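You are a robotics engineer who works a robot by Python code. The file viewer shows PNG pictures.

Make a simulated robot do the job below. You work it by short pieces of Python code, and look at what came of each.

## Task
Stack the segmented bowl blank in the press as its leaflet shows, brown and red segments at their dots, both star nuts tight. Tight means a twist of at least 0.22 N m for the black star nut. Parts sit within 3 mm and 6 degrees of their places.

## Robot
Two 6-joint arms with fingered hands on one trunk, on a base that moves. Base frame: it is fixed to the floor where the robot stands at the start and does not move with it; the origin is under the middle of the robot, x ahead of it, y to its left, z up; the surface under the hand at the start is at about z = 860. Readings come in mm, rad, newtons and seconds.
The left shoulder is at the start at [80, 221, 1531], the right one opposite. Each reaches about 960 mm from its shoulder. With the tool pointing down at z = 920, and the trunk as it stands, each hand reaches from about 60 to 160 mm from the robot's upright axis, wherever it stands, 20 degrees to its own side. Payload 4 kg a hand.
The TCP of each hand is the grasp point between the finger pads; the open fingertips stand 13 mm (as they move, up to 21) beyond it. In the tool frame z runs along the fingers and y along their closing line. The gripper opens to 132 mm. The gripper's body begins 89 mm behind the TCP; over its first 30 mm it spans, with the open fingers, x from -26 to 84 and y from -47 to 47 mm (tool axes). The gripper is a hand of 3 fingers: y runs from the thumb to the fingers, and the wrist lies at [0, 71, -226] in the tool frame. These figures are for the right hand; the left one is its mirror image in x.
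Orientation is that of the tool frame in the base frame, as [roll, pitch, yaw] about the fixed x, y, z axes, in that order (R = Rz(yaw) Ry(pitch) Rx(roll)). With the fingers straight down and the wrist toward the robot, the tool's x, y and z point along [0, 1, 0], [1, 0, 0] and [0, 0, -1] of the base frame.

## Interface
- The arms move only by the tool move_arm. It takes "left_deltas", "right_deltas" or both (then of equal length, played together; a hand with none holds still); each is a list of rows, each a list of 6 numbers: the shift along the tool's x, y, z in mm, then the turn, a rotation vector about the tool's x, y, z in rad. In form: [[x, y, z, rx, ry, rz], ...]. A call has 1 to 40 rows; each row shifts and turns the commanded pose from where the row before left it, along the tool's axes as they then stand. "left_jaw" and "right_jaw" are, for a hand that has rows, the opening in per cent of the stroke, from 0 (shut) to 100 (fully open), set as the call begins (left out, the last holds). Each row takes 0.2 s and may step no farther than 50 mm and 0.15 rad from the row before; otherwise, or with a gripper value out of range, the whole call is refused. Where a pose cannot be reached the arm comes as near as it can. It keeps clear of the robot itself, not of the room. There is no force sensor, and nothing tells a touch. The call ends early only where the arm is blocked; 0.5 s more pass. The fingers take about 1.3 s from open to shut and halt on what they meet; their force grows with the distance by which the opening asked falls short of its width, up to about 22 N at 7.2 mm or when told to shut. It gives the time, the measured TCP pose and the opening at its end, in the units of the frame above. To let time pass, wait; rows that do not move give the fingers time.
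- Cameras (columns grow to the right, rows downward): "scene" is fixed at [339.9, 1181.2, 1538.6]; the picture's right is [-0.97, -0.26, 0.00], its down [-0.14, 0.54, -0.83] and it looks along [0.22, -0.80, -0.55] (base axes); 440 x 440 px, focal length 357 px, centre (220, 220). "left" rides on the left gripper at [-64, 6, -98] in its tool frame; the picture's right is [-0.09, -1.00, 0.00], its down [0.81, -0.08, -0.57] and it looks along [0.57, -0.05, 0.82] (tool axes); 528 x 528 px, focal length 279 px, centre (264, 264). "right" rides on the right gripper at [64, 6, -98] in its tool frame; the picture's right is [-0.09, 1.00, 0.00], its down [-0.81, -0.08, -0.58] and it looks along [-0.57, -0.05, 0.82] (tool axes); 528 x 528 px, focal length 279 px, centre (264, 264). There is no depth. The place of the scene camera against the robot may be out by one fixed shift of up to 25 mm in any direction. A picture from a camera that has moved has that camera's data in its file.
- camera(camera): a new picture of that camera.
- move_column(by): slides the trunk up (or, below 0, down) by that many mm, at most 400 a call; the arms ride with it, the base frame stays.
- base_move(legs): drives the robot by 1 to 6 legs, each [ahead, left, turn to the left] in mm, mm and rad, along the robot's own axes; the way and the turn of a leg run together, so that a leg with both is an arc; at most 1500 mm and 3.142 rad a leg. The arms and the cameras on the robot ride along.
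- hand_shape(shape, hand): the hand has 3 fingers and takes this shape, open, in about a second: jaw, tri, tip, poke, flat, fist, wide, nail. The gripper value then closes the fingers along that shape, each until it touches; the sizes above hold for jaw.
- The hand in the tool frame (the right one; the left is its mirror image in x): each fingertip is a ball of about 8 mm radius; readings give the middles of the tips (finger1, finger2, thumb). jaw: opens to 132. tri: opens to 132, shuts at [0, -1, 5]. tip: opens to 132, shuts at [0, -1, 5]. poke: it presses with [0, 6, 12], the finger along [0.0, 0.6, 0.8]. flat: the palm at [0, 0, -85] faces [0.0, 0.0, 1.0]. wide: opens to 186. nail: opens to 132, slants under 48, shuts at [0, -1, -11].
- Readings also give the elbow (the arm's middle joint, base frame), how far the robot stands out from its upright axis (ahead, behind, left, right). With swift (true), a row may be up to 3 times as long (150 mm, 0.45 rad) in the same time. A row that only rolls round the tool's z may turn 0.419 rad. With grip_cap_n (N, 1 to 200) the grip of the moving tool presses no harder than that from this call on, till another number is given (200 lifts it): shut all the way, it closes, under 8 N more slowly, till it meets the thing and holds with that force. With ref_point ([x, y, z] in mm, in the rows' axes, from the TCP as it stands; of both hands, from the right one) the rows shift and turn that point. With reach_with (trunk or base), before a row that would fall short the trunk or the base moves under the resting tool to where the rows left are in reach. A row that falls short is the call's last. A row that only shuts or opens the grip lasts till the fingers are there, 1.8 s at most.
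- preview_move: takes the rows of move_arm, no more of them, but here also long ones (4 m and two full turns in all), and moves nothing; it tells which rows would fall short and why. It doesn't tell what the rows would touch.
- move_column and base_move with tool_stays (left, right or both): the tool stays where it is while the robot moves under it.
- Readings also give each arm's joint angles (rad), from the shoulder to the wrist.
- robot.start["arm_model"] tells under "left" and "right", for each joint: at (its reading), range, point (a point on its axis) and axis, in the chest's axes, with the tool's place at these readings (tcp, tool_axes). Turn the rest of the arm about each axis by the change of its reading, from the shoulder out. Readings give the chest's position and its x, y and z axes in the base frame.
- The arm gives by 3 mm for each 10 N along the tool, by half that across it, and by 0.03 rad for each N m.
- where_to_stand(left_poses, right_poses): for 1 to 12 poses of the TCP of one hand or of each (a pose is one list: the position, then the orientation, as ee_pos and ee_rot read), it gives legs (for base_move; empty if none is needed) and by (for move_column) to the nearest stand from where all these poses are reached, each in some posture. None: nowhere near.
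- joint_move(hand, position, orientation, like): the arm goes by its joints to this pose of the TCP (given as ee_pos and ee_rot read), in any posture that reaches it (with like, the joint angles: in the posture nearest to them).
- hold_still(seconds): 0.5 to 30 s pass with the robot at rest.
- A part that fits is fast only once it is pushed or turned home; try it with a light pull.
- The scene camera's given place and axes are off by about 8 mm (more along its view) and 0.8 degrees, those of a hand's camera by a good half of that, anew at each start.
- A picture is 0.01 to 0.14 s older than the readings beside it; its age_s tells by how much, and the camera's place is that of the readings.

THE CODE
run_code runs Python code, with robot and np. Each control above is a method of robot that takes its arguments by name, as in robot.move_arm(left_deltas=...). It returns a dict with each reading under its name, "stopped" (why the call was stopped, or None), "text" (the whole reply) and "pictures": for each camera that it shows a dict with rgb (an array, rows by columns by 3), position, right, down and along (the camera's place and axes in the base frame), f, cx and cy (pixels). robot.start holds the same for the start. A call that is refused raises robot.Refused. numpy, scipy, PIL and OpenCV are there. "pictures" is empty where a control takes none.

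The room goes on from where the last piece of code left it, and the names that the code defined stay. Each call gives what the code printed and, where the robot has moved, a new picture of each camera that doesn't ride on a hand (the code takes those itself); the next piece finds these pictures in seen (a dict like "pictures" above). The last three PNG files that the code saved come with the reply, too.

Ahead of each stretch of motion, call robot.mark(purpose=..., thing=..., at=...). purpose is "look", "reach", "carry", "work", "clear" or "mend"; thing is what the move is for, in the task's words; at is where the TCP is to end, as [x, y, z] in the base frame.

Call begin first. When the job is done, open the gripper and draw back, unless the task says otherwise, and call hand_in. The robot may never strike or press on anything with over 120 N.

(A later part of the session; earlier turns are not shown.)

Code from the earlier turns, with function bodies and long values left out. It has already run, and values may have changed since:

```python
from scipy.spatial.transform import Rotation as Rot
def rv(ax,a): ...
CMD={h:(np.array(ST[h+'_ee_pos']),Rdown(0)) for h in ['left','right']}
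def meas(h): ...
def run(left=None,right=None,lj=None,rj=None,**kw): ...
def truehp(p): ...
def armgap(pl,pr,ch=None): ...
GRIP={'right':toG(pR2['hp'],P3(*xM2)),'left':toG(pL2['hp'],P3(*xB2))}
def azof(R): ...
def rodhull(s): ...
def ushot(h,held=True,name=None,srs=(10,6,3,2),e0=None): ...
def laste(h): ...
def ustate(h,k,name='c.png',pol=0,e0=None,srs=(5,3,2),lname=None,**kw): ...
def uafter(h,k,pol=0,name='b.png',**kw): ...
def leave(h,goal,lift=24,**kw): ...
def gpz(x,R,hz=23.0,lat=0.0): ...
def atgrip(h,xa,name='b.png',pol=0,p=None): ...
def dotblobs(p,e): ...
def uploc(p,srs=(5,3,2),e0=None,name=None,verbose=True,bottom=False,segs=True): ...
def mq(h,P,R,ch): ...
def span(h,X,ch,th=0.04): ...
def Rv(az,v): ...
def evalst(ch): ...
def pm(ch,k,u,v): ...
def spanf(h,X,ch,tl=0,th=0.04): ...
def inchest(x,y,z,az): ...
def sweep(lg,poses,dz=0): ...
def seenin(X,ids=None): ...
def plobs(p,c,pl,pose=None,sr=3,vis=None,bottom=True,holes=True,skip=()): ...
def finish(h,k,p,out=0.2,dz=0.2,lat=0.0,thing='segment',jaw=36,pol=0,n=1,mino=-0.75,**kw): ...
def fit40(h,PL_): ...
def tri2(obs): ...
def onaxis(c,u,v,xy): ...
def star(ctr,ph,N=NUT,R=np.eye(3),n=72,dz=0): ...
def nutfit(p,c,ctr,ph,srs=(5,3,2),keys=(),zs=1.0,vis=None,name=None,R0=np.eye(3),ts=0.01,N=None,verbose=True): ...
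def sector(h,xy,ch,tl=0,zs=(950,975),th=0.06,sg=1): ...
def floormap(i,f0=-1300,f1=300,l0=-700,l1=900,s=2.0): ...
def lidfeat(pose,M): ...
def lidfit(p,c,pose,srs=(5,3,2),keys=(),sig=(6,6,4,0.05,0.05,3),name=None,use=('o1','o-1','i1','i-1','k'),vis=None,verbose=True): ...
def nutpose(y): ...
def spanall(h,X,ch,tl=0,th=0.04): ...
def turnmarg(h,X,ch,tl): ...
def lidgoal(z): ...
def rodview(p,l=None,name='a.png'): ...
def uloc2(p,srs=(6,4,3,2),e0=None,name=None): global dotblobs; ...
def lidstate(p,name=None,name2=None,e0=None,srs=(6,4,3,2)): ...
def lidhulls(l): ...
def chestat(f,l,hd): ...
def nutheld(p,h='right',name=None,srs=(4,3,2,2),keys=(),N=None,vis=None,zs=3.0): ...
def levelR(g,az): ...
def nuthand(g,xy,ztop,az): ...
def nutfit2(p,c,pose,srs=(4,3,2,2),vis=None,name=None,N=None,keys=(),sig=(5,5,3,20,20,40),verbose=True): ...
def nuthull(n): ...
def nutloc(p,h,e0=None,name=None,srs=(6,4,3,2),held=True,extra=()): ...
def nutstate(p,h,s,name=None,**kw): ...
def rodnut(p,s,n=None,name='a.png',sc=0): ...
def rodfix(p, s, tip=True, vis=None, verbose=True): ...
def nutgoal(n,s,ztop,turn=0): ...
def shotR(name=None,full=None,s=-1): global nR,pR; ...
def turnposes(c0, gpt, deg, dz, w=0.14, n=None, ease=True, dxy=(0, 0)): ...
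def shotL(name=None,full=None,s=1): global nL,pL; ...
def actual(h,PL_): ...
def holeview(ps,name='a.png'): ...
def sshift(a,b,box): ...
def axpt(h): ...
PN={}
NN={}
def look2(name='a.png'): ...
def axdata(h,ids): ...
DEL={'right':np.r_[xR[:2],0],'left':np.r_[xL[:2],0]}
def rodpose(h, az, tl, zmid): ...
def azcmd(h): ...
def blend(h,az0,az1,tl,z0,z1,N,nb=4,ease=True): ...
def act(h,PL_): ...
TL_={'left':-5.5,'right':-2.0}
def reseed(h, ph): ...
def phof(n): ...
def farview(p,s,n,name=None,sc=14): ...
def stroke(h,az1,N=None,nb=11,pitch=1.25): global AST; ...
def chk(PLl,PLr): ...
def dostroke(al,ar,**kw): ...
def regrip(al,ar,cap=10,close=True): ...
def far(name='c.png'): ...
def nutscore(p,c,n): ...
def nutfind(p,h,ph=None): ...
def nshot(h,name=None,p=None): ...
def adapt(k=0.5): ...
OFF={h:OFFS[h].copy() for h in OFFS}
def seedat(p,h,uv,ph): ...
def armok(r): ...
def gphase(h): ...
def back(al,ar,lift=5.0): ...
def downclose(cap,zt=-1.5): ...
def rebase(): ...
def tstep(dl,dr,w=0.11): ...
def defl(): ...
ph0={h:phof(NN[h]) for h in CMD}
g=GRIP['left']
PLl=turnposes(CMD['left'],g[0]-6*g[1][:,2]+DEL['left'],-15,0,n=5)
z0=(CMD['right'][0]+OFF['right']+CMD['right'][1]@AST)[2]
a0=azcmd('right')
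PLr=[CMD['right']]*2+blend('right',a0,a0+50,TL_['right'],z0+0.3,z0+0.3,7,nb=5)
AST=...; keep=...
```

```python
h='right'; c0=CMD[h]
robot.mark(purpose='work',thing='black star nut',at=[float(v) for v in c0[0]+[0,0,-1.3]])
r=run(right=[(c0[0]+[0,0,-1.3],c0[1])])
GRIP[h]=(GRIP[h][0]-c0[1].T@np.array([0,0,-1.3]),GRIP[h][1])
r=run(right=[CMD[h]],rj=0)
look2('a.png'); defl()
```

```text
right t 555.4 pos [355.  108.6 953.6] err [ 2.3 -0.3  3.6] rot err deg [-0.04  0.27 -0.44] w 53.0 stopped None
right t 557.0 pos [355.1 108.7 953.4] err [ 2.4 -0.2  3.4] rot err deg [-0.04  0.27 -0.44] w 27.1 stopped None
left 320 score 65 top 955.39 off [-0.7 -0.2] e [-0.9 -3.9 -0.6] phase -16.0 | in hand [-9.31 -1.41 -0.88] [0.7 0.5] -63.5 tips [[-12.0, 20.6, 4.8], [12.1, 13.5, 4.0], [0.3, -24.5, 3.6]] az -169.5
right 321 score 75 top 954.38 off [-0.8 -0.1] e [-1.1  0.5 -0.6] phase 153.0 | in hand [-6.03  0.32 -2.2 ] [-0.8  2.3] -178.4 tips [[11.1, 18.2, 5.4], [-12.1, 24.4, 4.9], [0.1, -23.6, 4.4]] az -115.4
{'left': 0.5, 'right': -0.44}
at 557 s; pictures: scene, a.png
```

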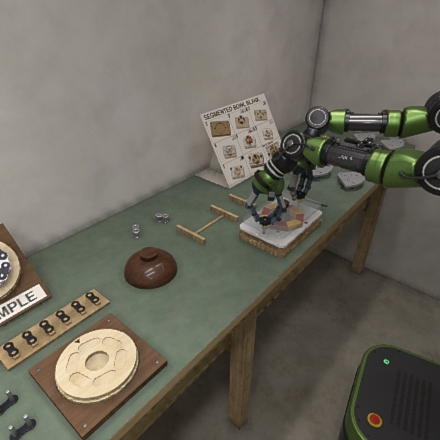

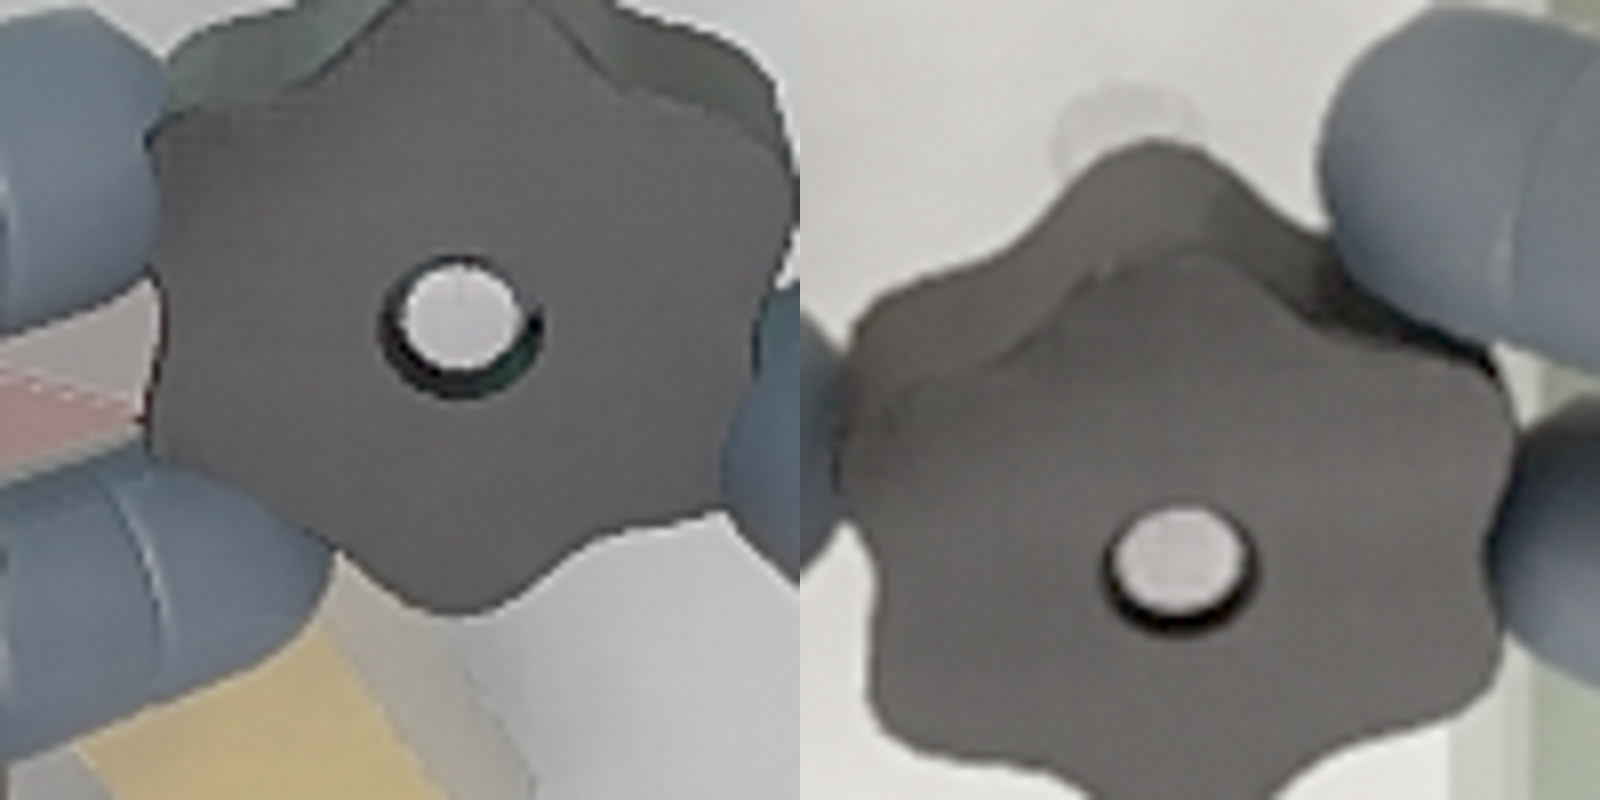

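```python
tstep(15,15); defl()
```

```text
margins [np.float64(0.31), np.float64(0.77)] steps [np.float64(0.087), np.float64(0.087)]
rows 4 arm gap 96.0 every row is in reach
left t 558.3 pos [431.8 288.5 955.7] err [ 1.3 -7.3  4.1] rot err deg [-0.21 -0.38  0.12] w 27.8 stopped None
right t 558.3 pos [354.4 107.3 951.9] err [2.1 0.  1.9] rot err deg [0.13 0.04 0.06] w 26.3 stopped None
left 322 score 65 top 955.74 off [-0.7 -0.4] e [-1.8 -4.   0.5] phase -20.6 | in hand [-12.41  -1.67  -0.59] [0.6 0.5] -74.1 tips [[-12.3, 22.5, 5.1], [11.1, 10.2, 2.5], [0.6, -24.3, 2.8]] az 175.1
right 323 score 70 top 954.21 off [-0.7  0.1] e [-0.7  1.8  0.5] phase 141.9 | in hand [-6.47  0.49 -2.63] [-0.6  2.3] 178.2 tips [[11.8, 14.2, 3.7], [-12.2, 24.4, 4.7], [0.3, -21.5, 3.3]] az -129.9
left hand 15 slip 10.6 total 1460 hand az by picture - cmd 0.26
right hand 15 slip 3.4 total 1477 hand az by picture - cmd 0.11
{'left': 0.26, 'right': 0.11}
at 558 s; pictures: scene, a.png
```

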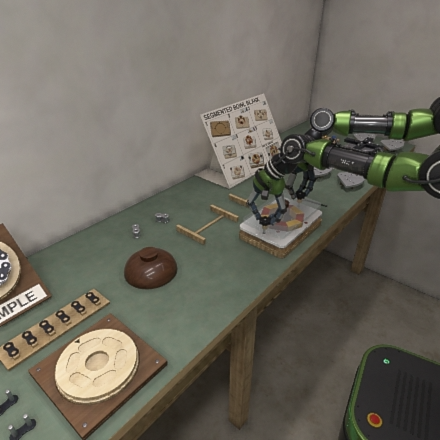

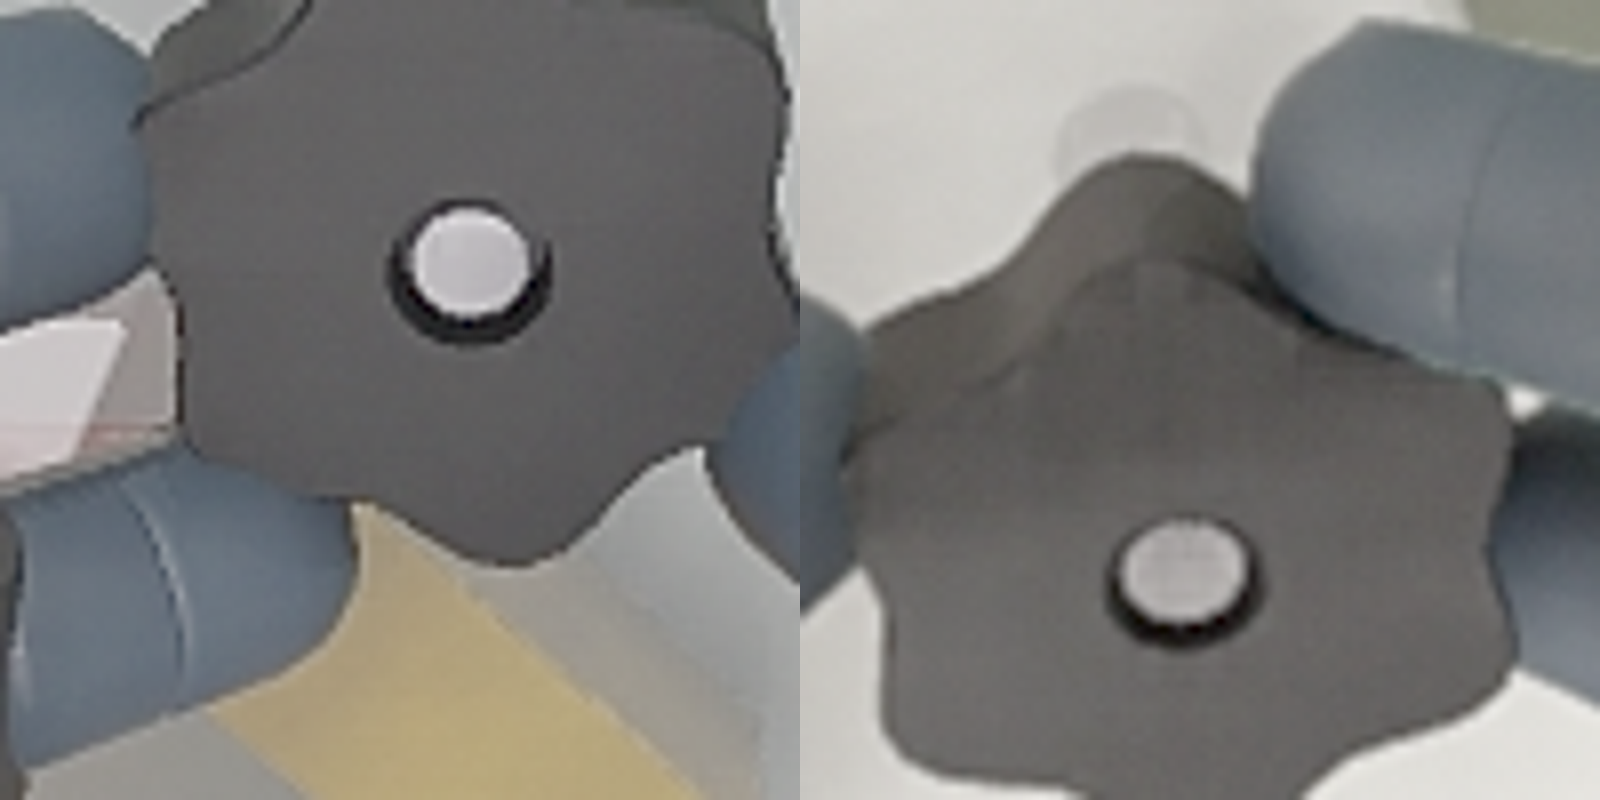

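```python
h='right'; g=GRIP[h]; g0=gphase(h); d=15
PR=turnposes(CMD[h],g[0]-6*g[1][:,2]+DEL[h],-d,-1.25*d/360,n=4)
c0=CMD['left']; PLf=[(c0[0]+[0,0,1.5],c0[1])]*4
ph0={k:phof(NN[k]) for k in CMD}
if chk(PLf,PR):
    robot.mark(purpose='work',thing='black star nuts',at=[float(v) for v in PR[-1][0]])
    r=run(left=PLf,right=PR,lj=54/1.86)
    reseed('left',ph0['left'])
    look2('a.png'); defl()
    print({k:round(phof(NN[k])-ph0[k],1) for k in CMD})
```

```text
margins [np.float64(0.31), np.float64(0.61)] steps [np.float64(0.0), np.float64(0.087)]
rows 4 arm gap 107.0 every row is in reach
left t 559.7 pos [430.5 293.6 955.5] err [-0.  -2.2  2.4] rot err deg [-0.   -0.05 -0.34] w 54.9 stopped None
right t 559.7 pos [352.7 105.5 953.2] err [ 1.4 -0.2  3.3] rot err deg [-0.1   0.05  0.34] w 26.2 stopped None
left 324 score 76 top 955.76 off [-0.9 -0.5] e [-3.1 -3.3 -2.1] phase -20.3 | in hand [-6.38 -4.76 -0.55] [0.5 0.6] -74.8 tips [[-11.7, 34.9, 5.1], [12.5, 35.0, 5.2], [0.4, -36.9, 3.8]] az 174.8
right 325 score 70 top 954.39 off [-0.5  0.5] e [-0.6  1.7 -0.7] phase 127.7 | in hand [-6.21  0.42 -2.32] [-0.5  2.3] 177.7 tips [[11.8, 14.2, 3.7], [-12.2, 24.4, 4.7], [0.3, -21.5, 3.3]] az -144.7
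{'left': -0.11, 'right': 0.32}
{'left': np.float64(0.3), 'right': np.float64(-14.3)}
at 560 s; pictures: scene, a.png
```

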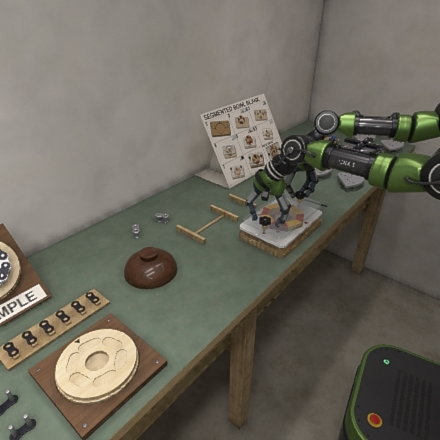

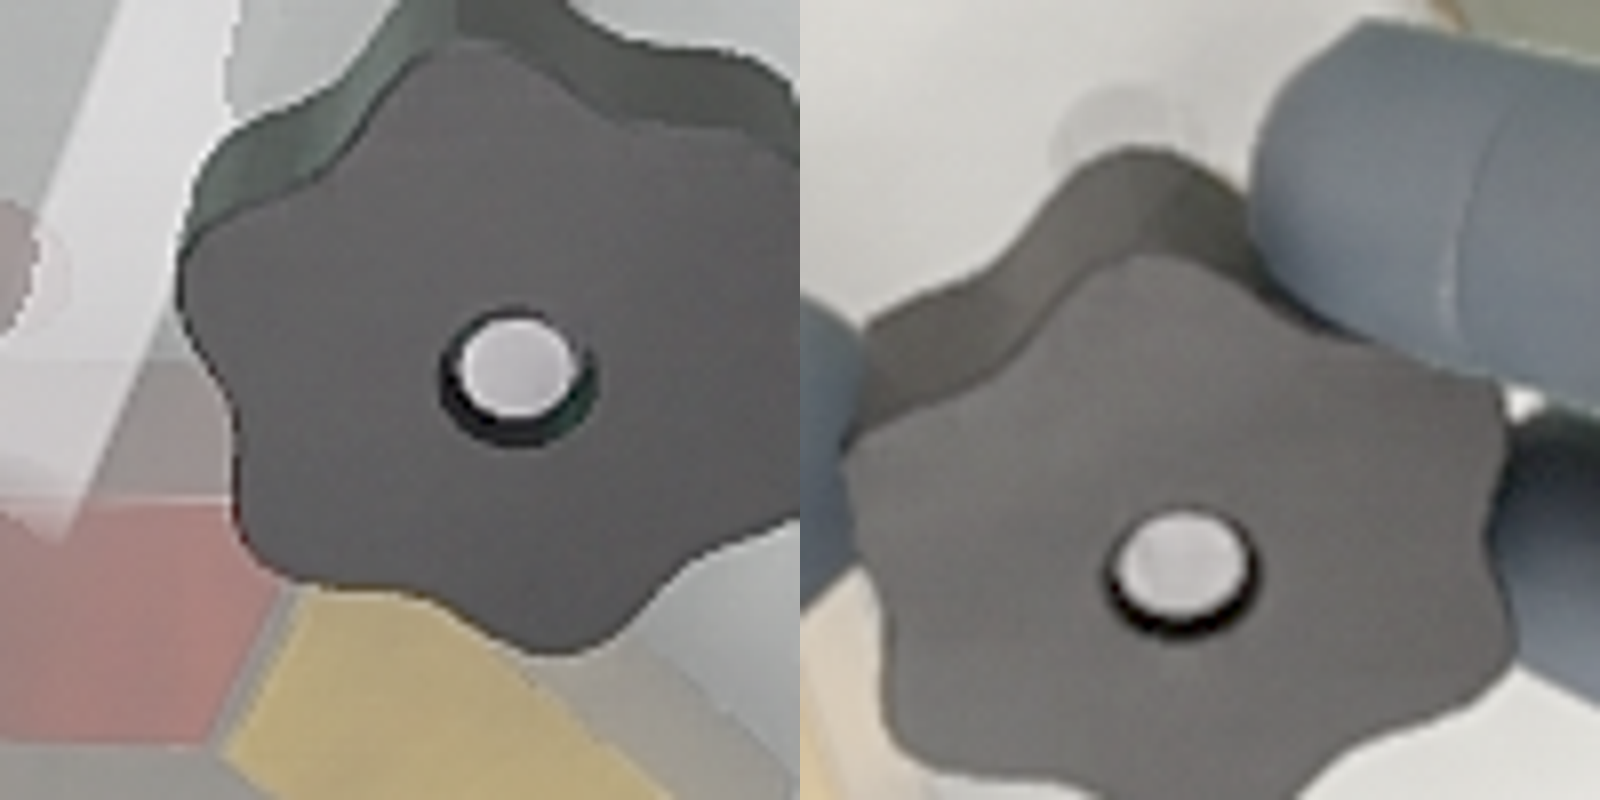

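```python
h='left'; c0=CMD[h]; g=GRIP[h]; at=g[0]-6*g[1][:,2]+DEL[h]; X=c0[0]+c0[1]@at
dlt=62-(gphase(h)%60); print('swing',dlt, 'axis in tool',at)
tgt=np.array([-5.5,1.8,at[2]-1.3])
R1=rv([0,0,1],np.radians(dlt))@c0[1]; P1=X-R1@tgt
PLf=[]
for f,fz in ((0.3,0),(0.75,0.2),(1,1)):
    Rf=rv([0,0,1],np.radians(dlt)*f)@c0[1]; a=at+(tgt-at)*[f,f,fz]; PLf.append((X-Rf@a,Rf))
print([p[0].round(1) for p in PLf], azof(R1))
ph0={k:phof(NN[k]) for k in CMD}
if chk(PLf,[CMD['right']]*3):
    robot.mark(purpose='reach',thing='black star nut',at=[float(v) for v in P1])
    r=run(left=PLf)
    reseed('left',ph0['left'])
    look2('a.png'); defl()
```

```text
swing 16.811705606464074 axis in tool [-3.639 -4.011  5.454]
[array([432.6, 294.9, 953. ]), array([435.9, 294.2, 952.7]), array([437.7, 294.1, 951.7])] -168.18829439353593
margins [np.float64(0.43), np.float64(0.62)] steps [np.float64(0.132), np.float64(0.0)]
rows 3 arm gap 96.0 every row is in reach
left t 560.7 pos [437.2 292.6 954.7] err [-0.5 -1.5  3. ] rot err deg [ 0.08 -0.09 -0.14] w 55.0 stopped None
left 326 score 77 top 955.51 off [-0.8 -0.2] e [-1.1 -3.4 -0.5] phase -20.3 | in hand [-7.34  0.79 -1.4 ] [0.7 0.9] -57.9 tips [[-11.7, 34.9, 5.1], [12.5, 35.0, 5.2], [-0.2, -36.7, 4.1]] az -168.4
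right 327 score 69 top 954.36 off [-0.5  0.5] e [-0.6  1.7 -0.7] phase 127.2 | in hand [-6.19  0.46 -2.23] [-0.3  2.4] 178.0 tips [[11.8, 14.2, 3.7], [-12.2, 24.4, 4.7], [0.3, -21.5, 3.3]] az -144.8
{'left': -0.08, 'right': 0.13}
at 561 s; pictures: scene, a.png
```

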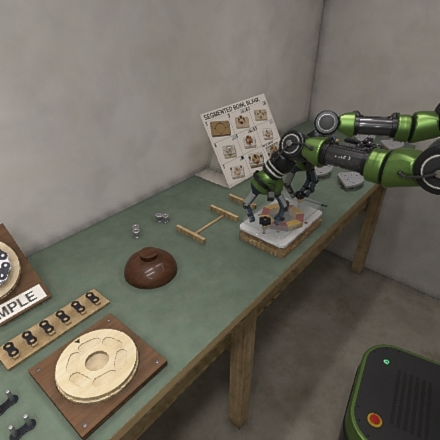

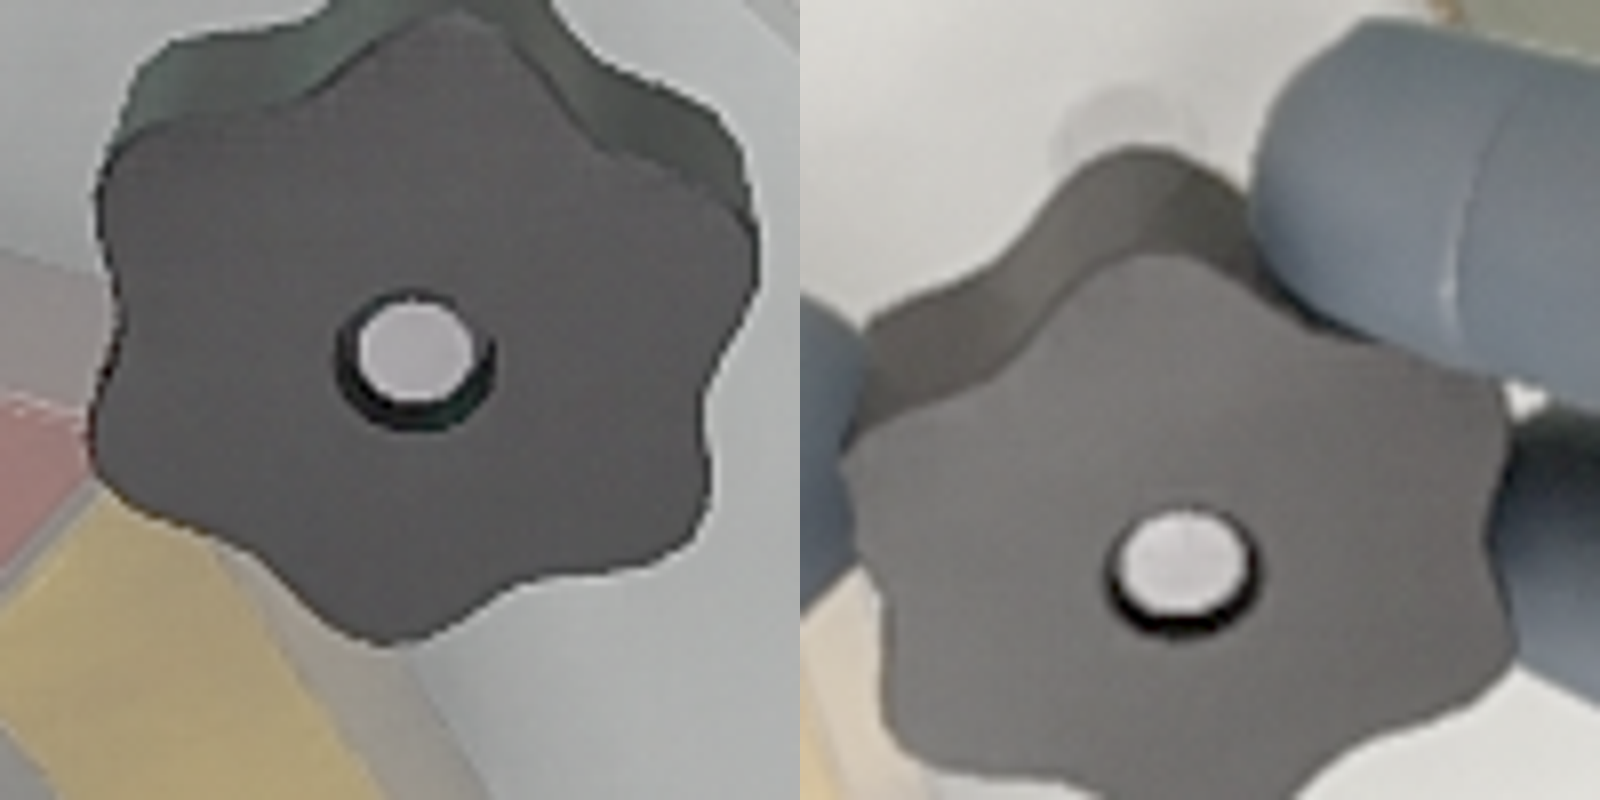

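```python
robot.mark(purpose='work',thing='black star nuts',at=[float(v) for v in CMD['left'][0]])
r=run(left=[CMD['left']],lj=0)
look2('b.png'); defl()
ph0={k:phof(NN[k]) for k in CMD}
tstep(20,20); defl()
print({k:round(phof(NN[k])-ph0[k],1) for k in CMD})
```

```text
left t 562.5 pos [437.3 292.4 954.5] err [-0.4 -1.7  2.8] rot err deg [-0.    0.01 -0.31] w 28.1 stopped None
left 328 score 75 top 955.12 off [-1.  -0.4] e [-2.4 -4.3 -1. ] phase -20.0 | in hand [-7.34  0.92 -1.25] [0.1 1.1] -58.3 tips [[-11.6, 24.4, 5.1], [12.0, 20.0, 4.4], [-0.7, -21.6, 4.0]] az -168.5
right 329 score 69 top 954.5 off [-0.6  0.6] e [-0.2  1.4 -0.2] phase 126.5 | in hand [-6.21  0.44 -2.25] [-0.3  2.4] 178.5 tips [[11.8, 14.2, 3.7], [-11.7, 24.2, 4.4], [0.3, -21.5, 3.3]] az -145.0
{'left': -0.18, 'right': 0.03}
margins [np.float64(0.24), np.float64(0.16)] steps [np.float64(0.087), np.float64(0.087)]
rows 5 arm gap 98.0 every row is in reach
left t 564.0 pos [435.8 286.9 953.8] err [-0.4 -6.6  2.2] rot err deg [-0.27  0.11  0.16] w 27.9 stopped None
right t 564.0 pos [352.4 103.4 953.1] err [ 2.8 -0.8  3.3] rot err deg [0.24 0.22 0.46] w 25.8 stopped None
left 330 score 57 top 955.73 off [-0.7 -0.5] e [-3.6 -3.5 -0.7] phase -20.8 | in hand [-13.21   1.93  -1.64] [0.5 1.1] -77.1 tips [[-12.4, 26.6, 5.2], [12.6, 11.5, 2.4], [-0.4, -19.5, 2.1]] az 172.1
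right 331 score 70 top 954.55 off [-0.6  0.3] e [-1.1  2.1 -1.4] phase 111.0 | in hand [-7.26  0.83 -2.17] [-0.4  2.6] 174.5 tips [[12.3, 12.6, 3.6], [-12.0, 23.3, 5.2], [0.3, -21.5, 3.3]] az -164.6
left hand 20 slip 18.8 total 1461 hand az by picture - cmd 0.32
right hand 20 slip 4.1 total 1493 hand az by picture - cmd 0.4
{'left': 0.32, 'right': 0.4}
{'left': np.float64(-0.7), 'right': np.float64(-15.5)}
at 564 s; pictures: scene, b.png, a.png
```

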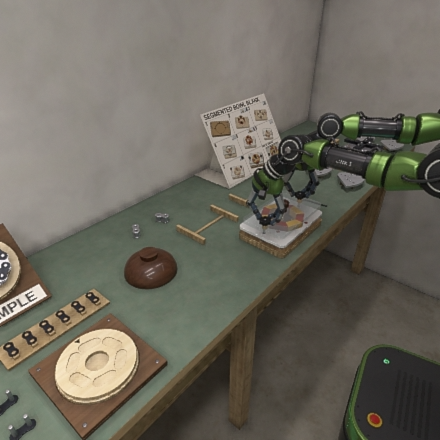

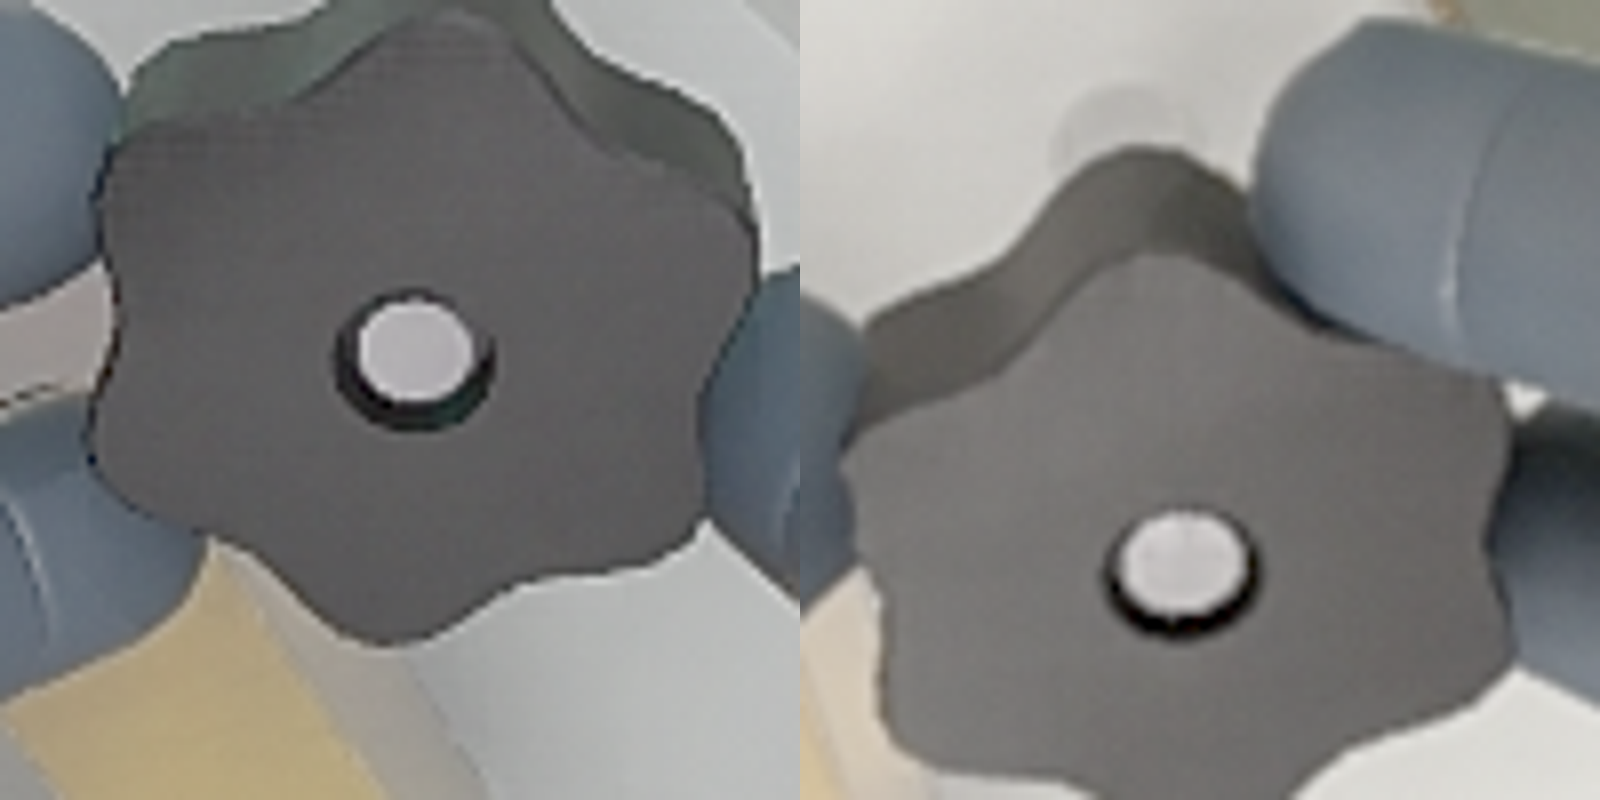

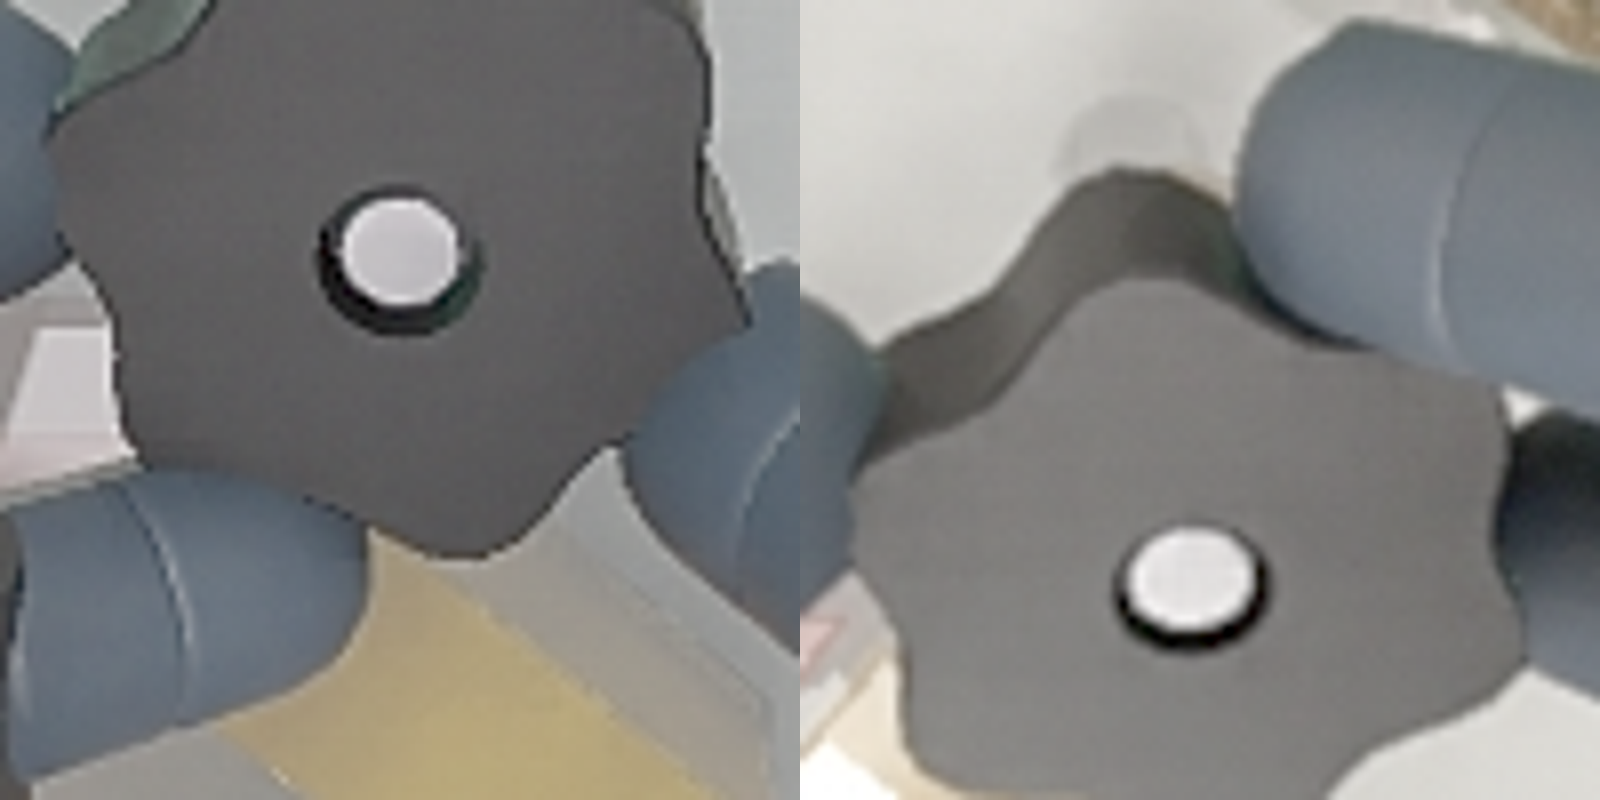

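```python
L0={h:(meas(h),truehp(PN[h]),NN[h],GRIP[h]) for h in CMD}; ph0={k:phof(NN[k]) for k in CMD}
robot.mark(purpose='clear',thing='black star nuts',at=[float(v) for v in CMD['left'][0]])
r=run(left=[CMD['left']],right=[CMD['right']],lj=54/1.86,rj=54/1.32)
for h in CMD: reseed(h,ph0[h])
look2('a.png'); defl()
def twist(h,A,B,gA):
    (P0,R0),(P1,R1)=A,B; d=P0-P1; F=d/0.15; F[2]/=2
    M=Rot.from_matrix(R0@R1.T).as_rotvec()/0.03
    r_=R0@(gA[0]-6*gA[1][:,2]+DEL[h])/1000
    return d.round(1),F.round(0),M.round(2),(M[2]-np.cross(r_,F)[2]).round(2)
for h in CMD:
    print(h,'readings',twist(h,L0[h][0],meas(h),L0[h][3]))
    print(h,'pictures',twist(h,L0[h][1],truehp(PN[h]),L0[h][3]), 'nut moved',round(phof(NN[h])-ph0[h],1))
```

```text
left t 566.3 pos [434.8 291.  954.3] err [-1.4 -2.5  2.7] rot err deg [ 0.07  0.06 -0.02] w 54.8 stopped None
right t 566.3 pos [352.9 103.5 954.3] err [ 3.3 -0.7  4.5] rot err deg [ 0.1   0.3  -0.46] w 55.2 stopped None
left 332 score 74 top 955.81 off [-1.  -0.6] e [-2.6 -4.3 -0.9] phase -20.5 | in hand [-8.39  0.83 -1.82] [0.3 0.7] -77.6 tips [[-12.3, 34.9, 5.2], [12.2, 35.7, 4.1], [0.1, -36.2, 3.6]] az 171.8
right 333 score 77 top 954.7 off [0.2 1.7] e [ 0.1  3.  -0.7] phase 111.1 | in hand [-6.7  -0.34 -1.  ] [-0.6  2.6] 173.4 tips [[12.4, 35.9, 4.7], [-11.8, 35.4, 5.0], [-0.4, -37.5, 3.9]] az -165.5
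{'left': 0.1, 'right': -0.49}
left readings (array([ 1. , -4.1, -0.5]), array([  7., -27.,  -2.]), array([-0.2 ,  0.03,  0.1 ]), np.float64(0.14))
left pictures (array([ 0.7, -4.8,  0.1]), array([  4., -32.,   0.]), array([-0.16,  0.04,  0.13]), np.float64(0.14)) nut moved 0.3
right readings (array([-0.5, -0.1, -1.2]), array([-3., -1., -4.]), array([ 0.08, -0.05,  0.53]), np.float64(0.51))
right pictures (array([ 0.5, -1.6, -1.4]), array([  4., -11.,  -5.]), array([ 0.05, -0.09,  0.52]), np.float64(0.5)) nut moved 0.2
at 566 s; pictures: scene, a.png
```

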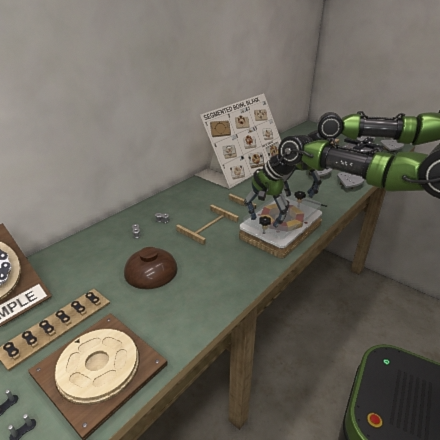

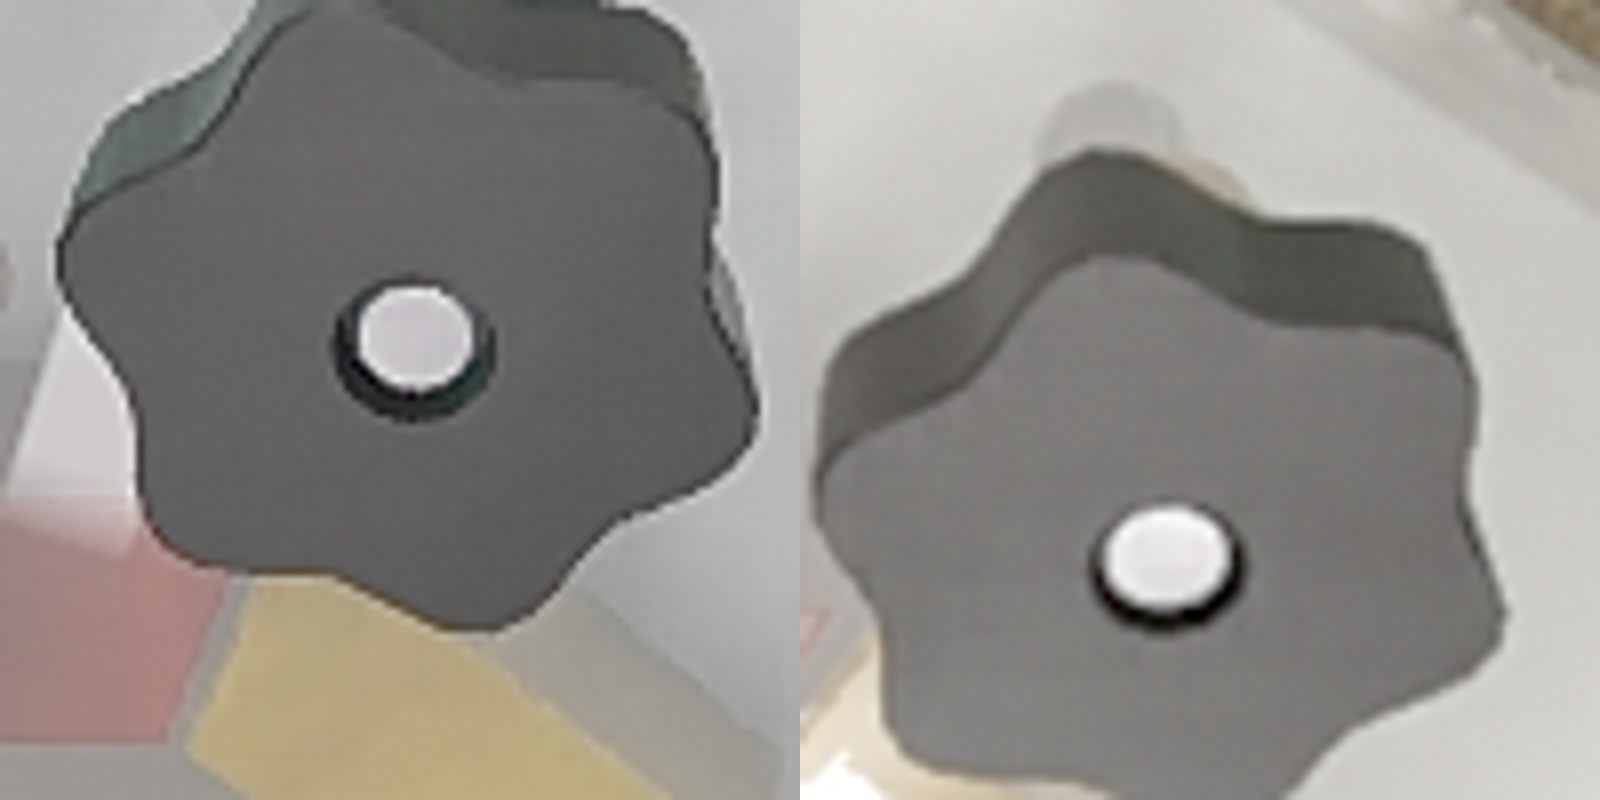

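```python
h='left'; c0=CMD[h]; g=GRIP[h]; at=g[0]-6*g[1][:,2]+DEL[h]; X=c0[0]+c0[1]@at
dlt=62-(gphase(h)%60); print('swing',dlt, 'axis in tool',at)
tgt=np.array([-4.8,1.6,at[2]-0.3])
PLf=[]
for f in (0.3,0.7,1):
    Rf=rv([0,0,1],np.radians(dlt)*f)@c0[1]; a=at+(tgt-at)*f; PLf.append((X-Rf@a,Rf))
ph0={k:phof(NN[k]) for k in CMD}
if chk(PLf,[CMD['right']]*3):
    robot.mark(purpose='reach',thing='black star nut',at=[float(v) for v in PLf[-1][0]])
    r=run(left=PLf)
    if not r['stopped']:
        reseed('left',ph0['left']); nshot('left'); FREE=(meas(h),truehp(PN[h]),CMD[h])
        robot.mark(purpose='work',thing='black star nut',at=[float(v) for v in PLf[-1][0]])
        r=run(left=[CMD['left']],lj=0); pa=nshot('left')
        CL=(meas(h),truehp(PN[h]),CMD[h]); holeview([pa,PN['right']],'a.png')
```

```text
swing 19.577039732436475 axis in tool [-5.635  1.572  4.18 ]
margins [np.float64(0.38), np.float64(0.16)] steps [np.float64(0.137), np.float64(0.0)]
rows 3 arm gap 91.0 every row is in reach
left t 567.3 pos [436.2 293.6 955.9] err [-1.7 -1.3  4.6] rot err deg [-0.17 -0.32 -0.23] w 54.8 stopped None
left 334 score 77 top 955.66 off [-0.8 -0.3] e [-1.2 -3.9 -1.1] phase -20.4 | in hand [-6.71  1.19 -1.63] [0.8 0.8] -58.5 tips [[-12.3, 34.9, 5.2], [12.2, 35.7, 4.1], [0.1, -36.2, 3.6]] az -168.9
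left t 568.9 pos [438.2 293.2 954.9] err [ 0.3 -1.7  3.6] rot err deg [-0.06 -0.3  -0.28] w 26.2 stopped None
left 335 score 72 top 955.15 off [-0.9 -0.4] e [-1.2 -3.8 -1.1] phase -20.3 | in hand [-6.89  1.65 -1.46] [0.1 0.9] -58.6 tips [[-12.6, 24.1, 5.4], [11.4, 20.2, 4.7], [0.6, -20.7, 3.9]] az -168.9
at 569 s; pictures: scene, a.png
```

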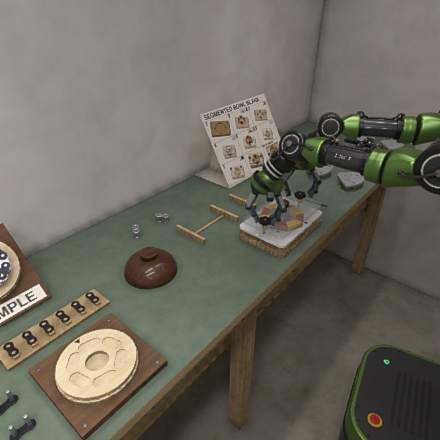

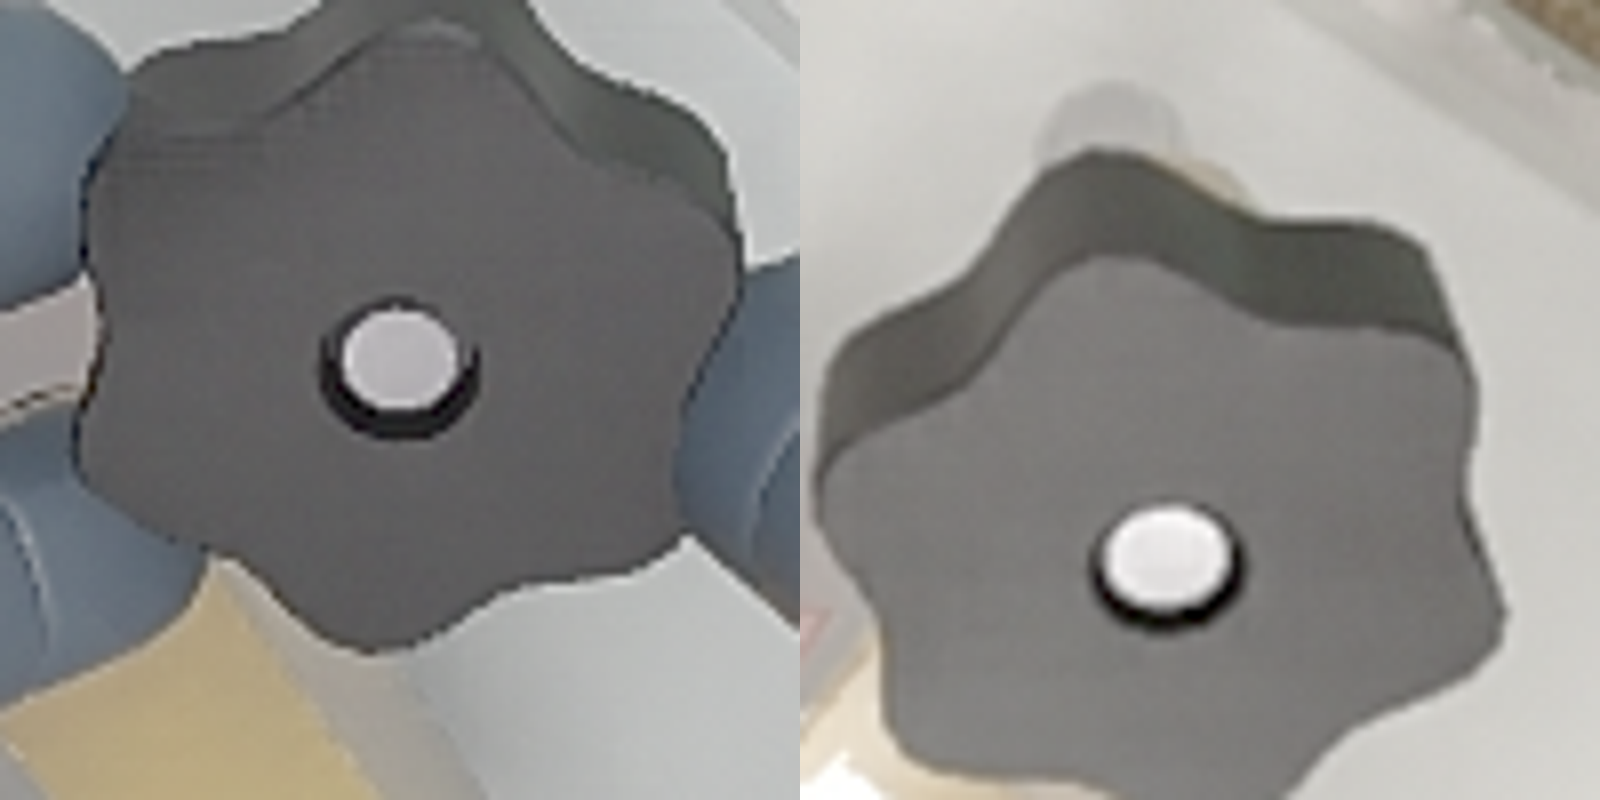

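```python
def ltw(d,name='a.png'):
    h='left'; g=GRIP[h]; p0=phof(NN[h])
    P=turnposes(CMD[h],AXL,-d,0,n=2,ease=False)
    robot.mark(purpose='work',thing='black star nut',at=[float(v) for v in P[-1][0]])
    r=run(left=P); p=nshot(h); holeview([pa,p],name)
    def rel(A,c): return (A[0]-c[0], Rot.from_matrix(A[1]@c[1].T).as_rotvec())
    for lab,A,B in (('readings',meas(h),FREE[0]),('pictures',truehp(p),FREE[1])):
        a=rel(A,CMD[h]); b=rel(B,FREE[2]); F=(a[0]-b[0])/0.15; M=(a[1]-b[1])/0.03; g=GRIP[h]
        r_=A[1]@(g[0]-6*g[1][:,2]+DEL[h])/1000
        print(lab,'F',F.round(0),'M',M.round(2),'T',(M[2]-np.cross(r_,F)[2]).round(2))
    print('nut moved',round(phof(NN[h])-p0,1))
g=GRIP['left']; AXL=g[0]-6*g[1][:,2]+DEL['left']
ltw(7)
```

```text
left t 569.8 pos [437.7 292.3 955. ] err [ 0.2 -2.2  3.7] rot err deg [-0.05 -0.11  0.41] w 26.6 stopped None
left 336 score 72 top 955.51 off [-0.9 -0.5] e [-0.6 -3.6 -0.2] phase -20.6 | in hand [-7.99  1.98 -1.88] [0.7 1. ] -64.4 tips [[-12.1, 25.2, 5.4], [12.1, 19.2, 3.8], [0.5, -20.5, 4.5]] az -175.0
readings F [13. -6. -6.] M [0.07 0.12 0.37] T 0.42
pictures F [ 4. -9. -3.] M [0.08 0.09 0.57] T 0.56
nut moved -0.3
at 570 s; pictures: scene, a.png
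```

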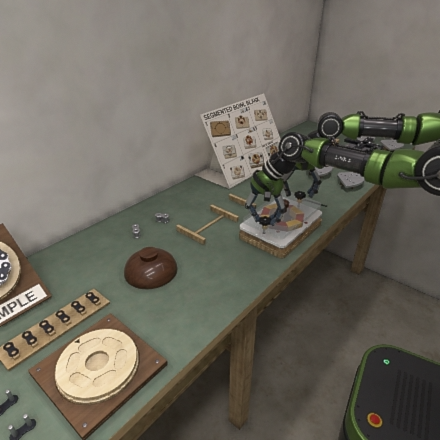

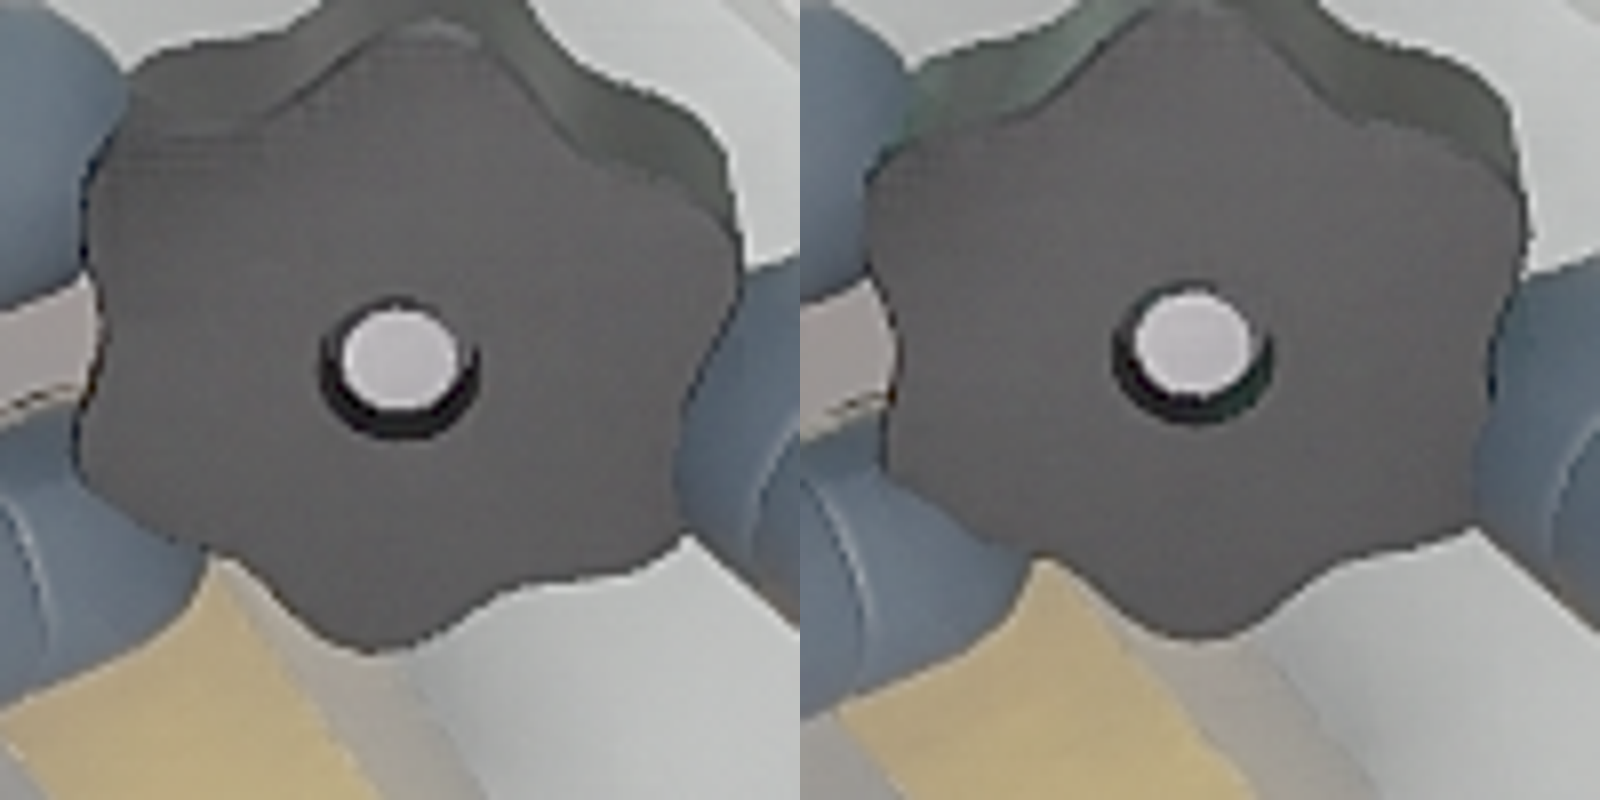

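```python
defl(); ltw(3); defl()
```

```text
{'left': 0.66, 'right': -0.49}
left t 570.6 pos [436.7 292.8 955.7] err [-0.5 -1.6  4.4] rot err deg [-0.17 -0.11  0.89] w 26.8 stopped None
left 337 score 70 top 955.58 off [-0.8 -0.6] e [-2.7 -3.5 -0.4] phase -20.7 | in hand [-8.55  2.28 -1.99] [0.6 1. ] -66.9 tips [[-12.1, 25.2, 5.4], [12.0, 18.3, 4.5], [0.5, -20.5, 4.5]] az -177.6
readings F [ 8. -2. -1.] M [0.   0.12 0.65] T 0.69
pictures F [  5. -13.  -3.] M [0.04 0.08 0.77] T 0.76
nut moved -0.1
{'left': 1.0, 'right': -0.49}
at 571 s; pictures: scene, a.png
```

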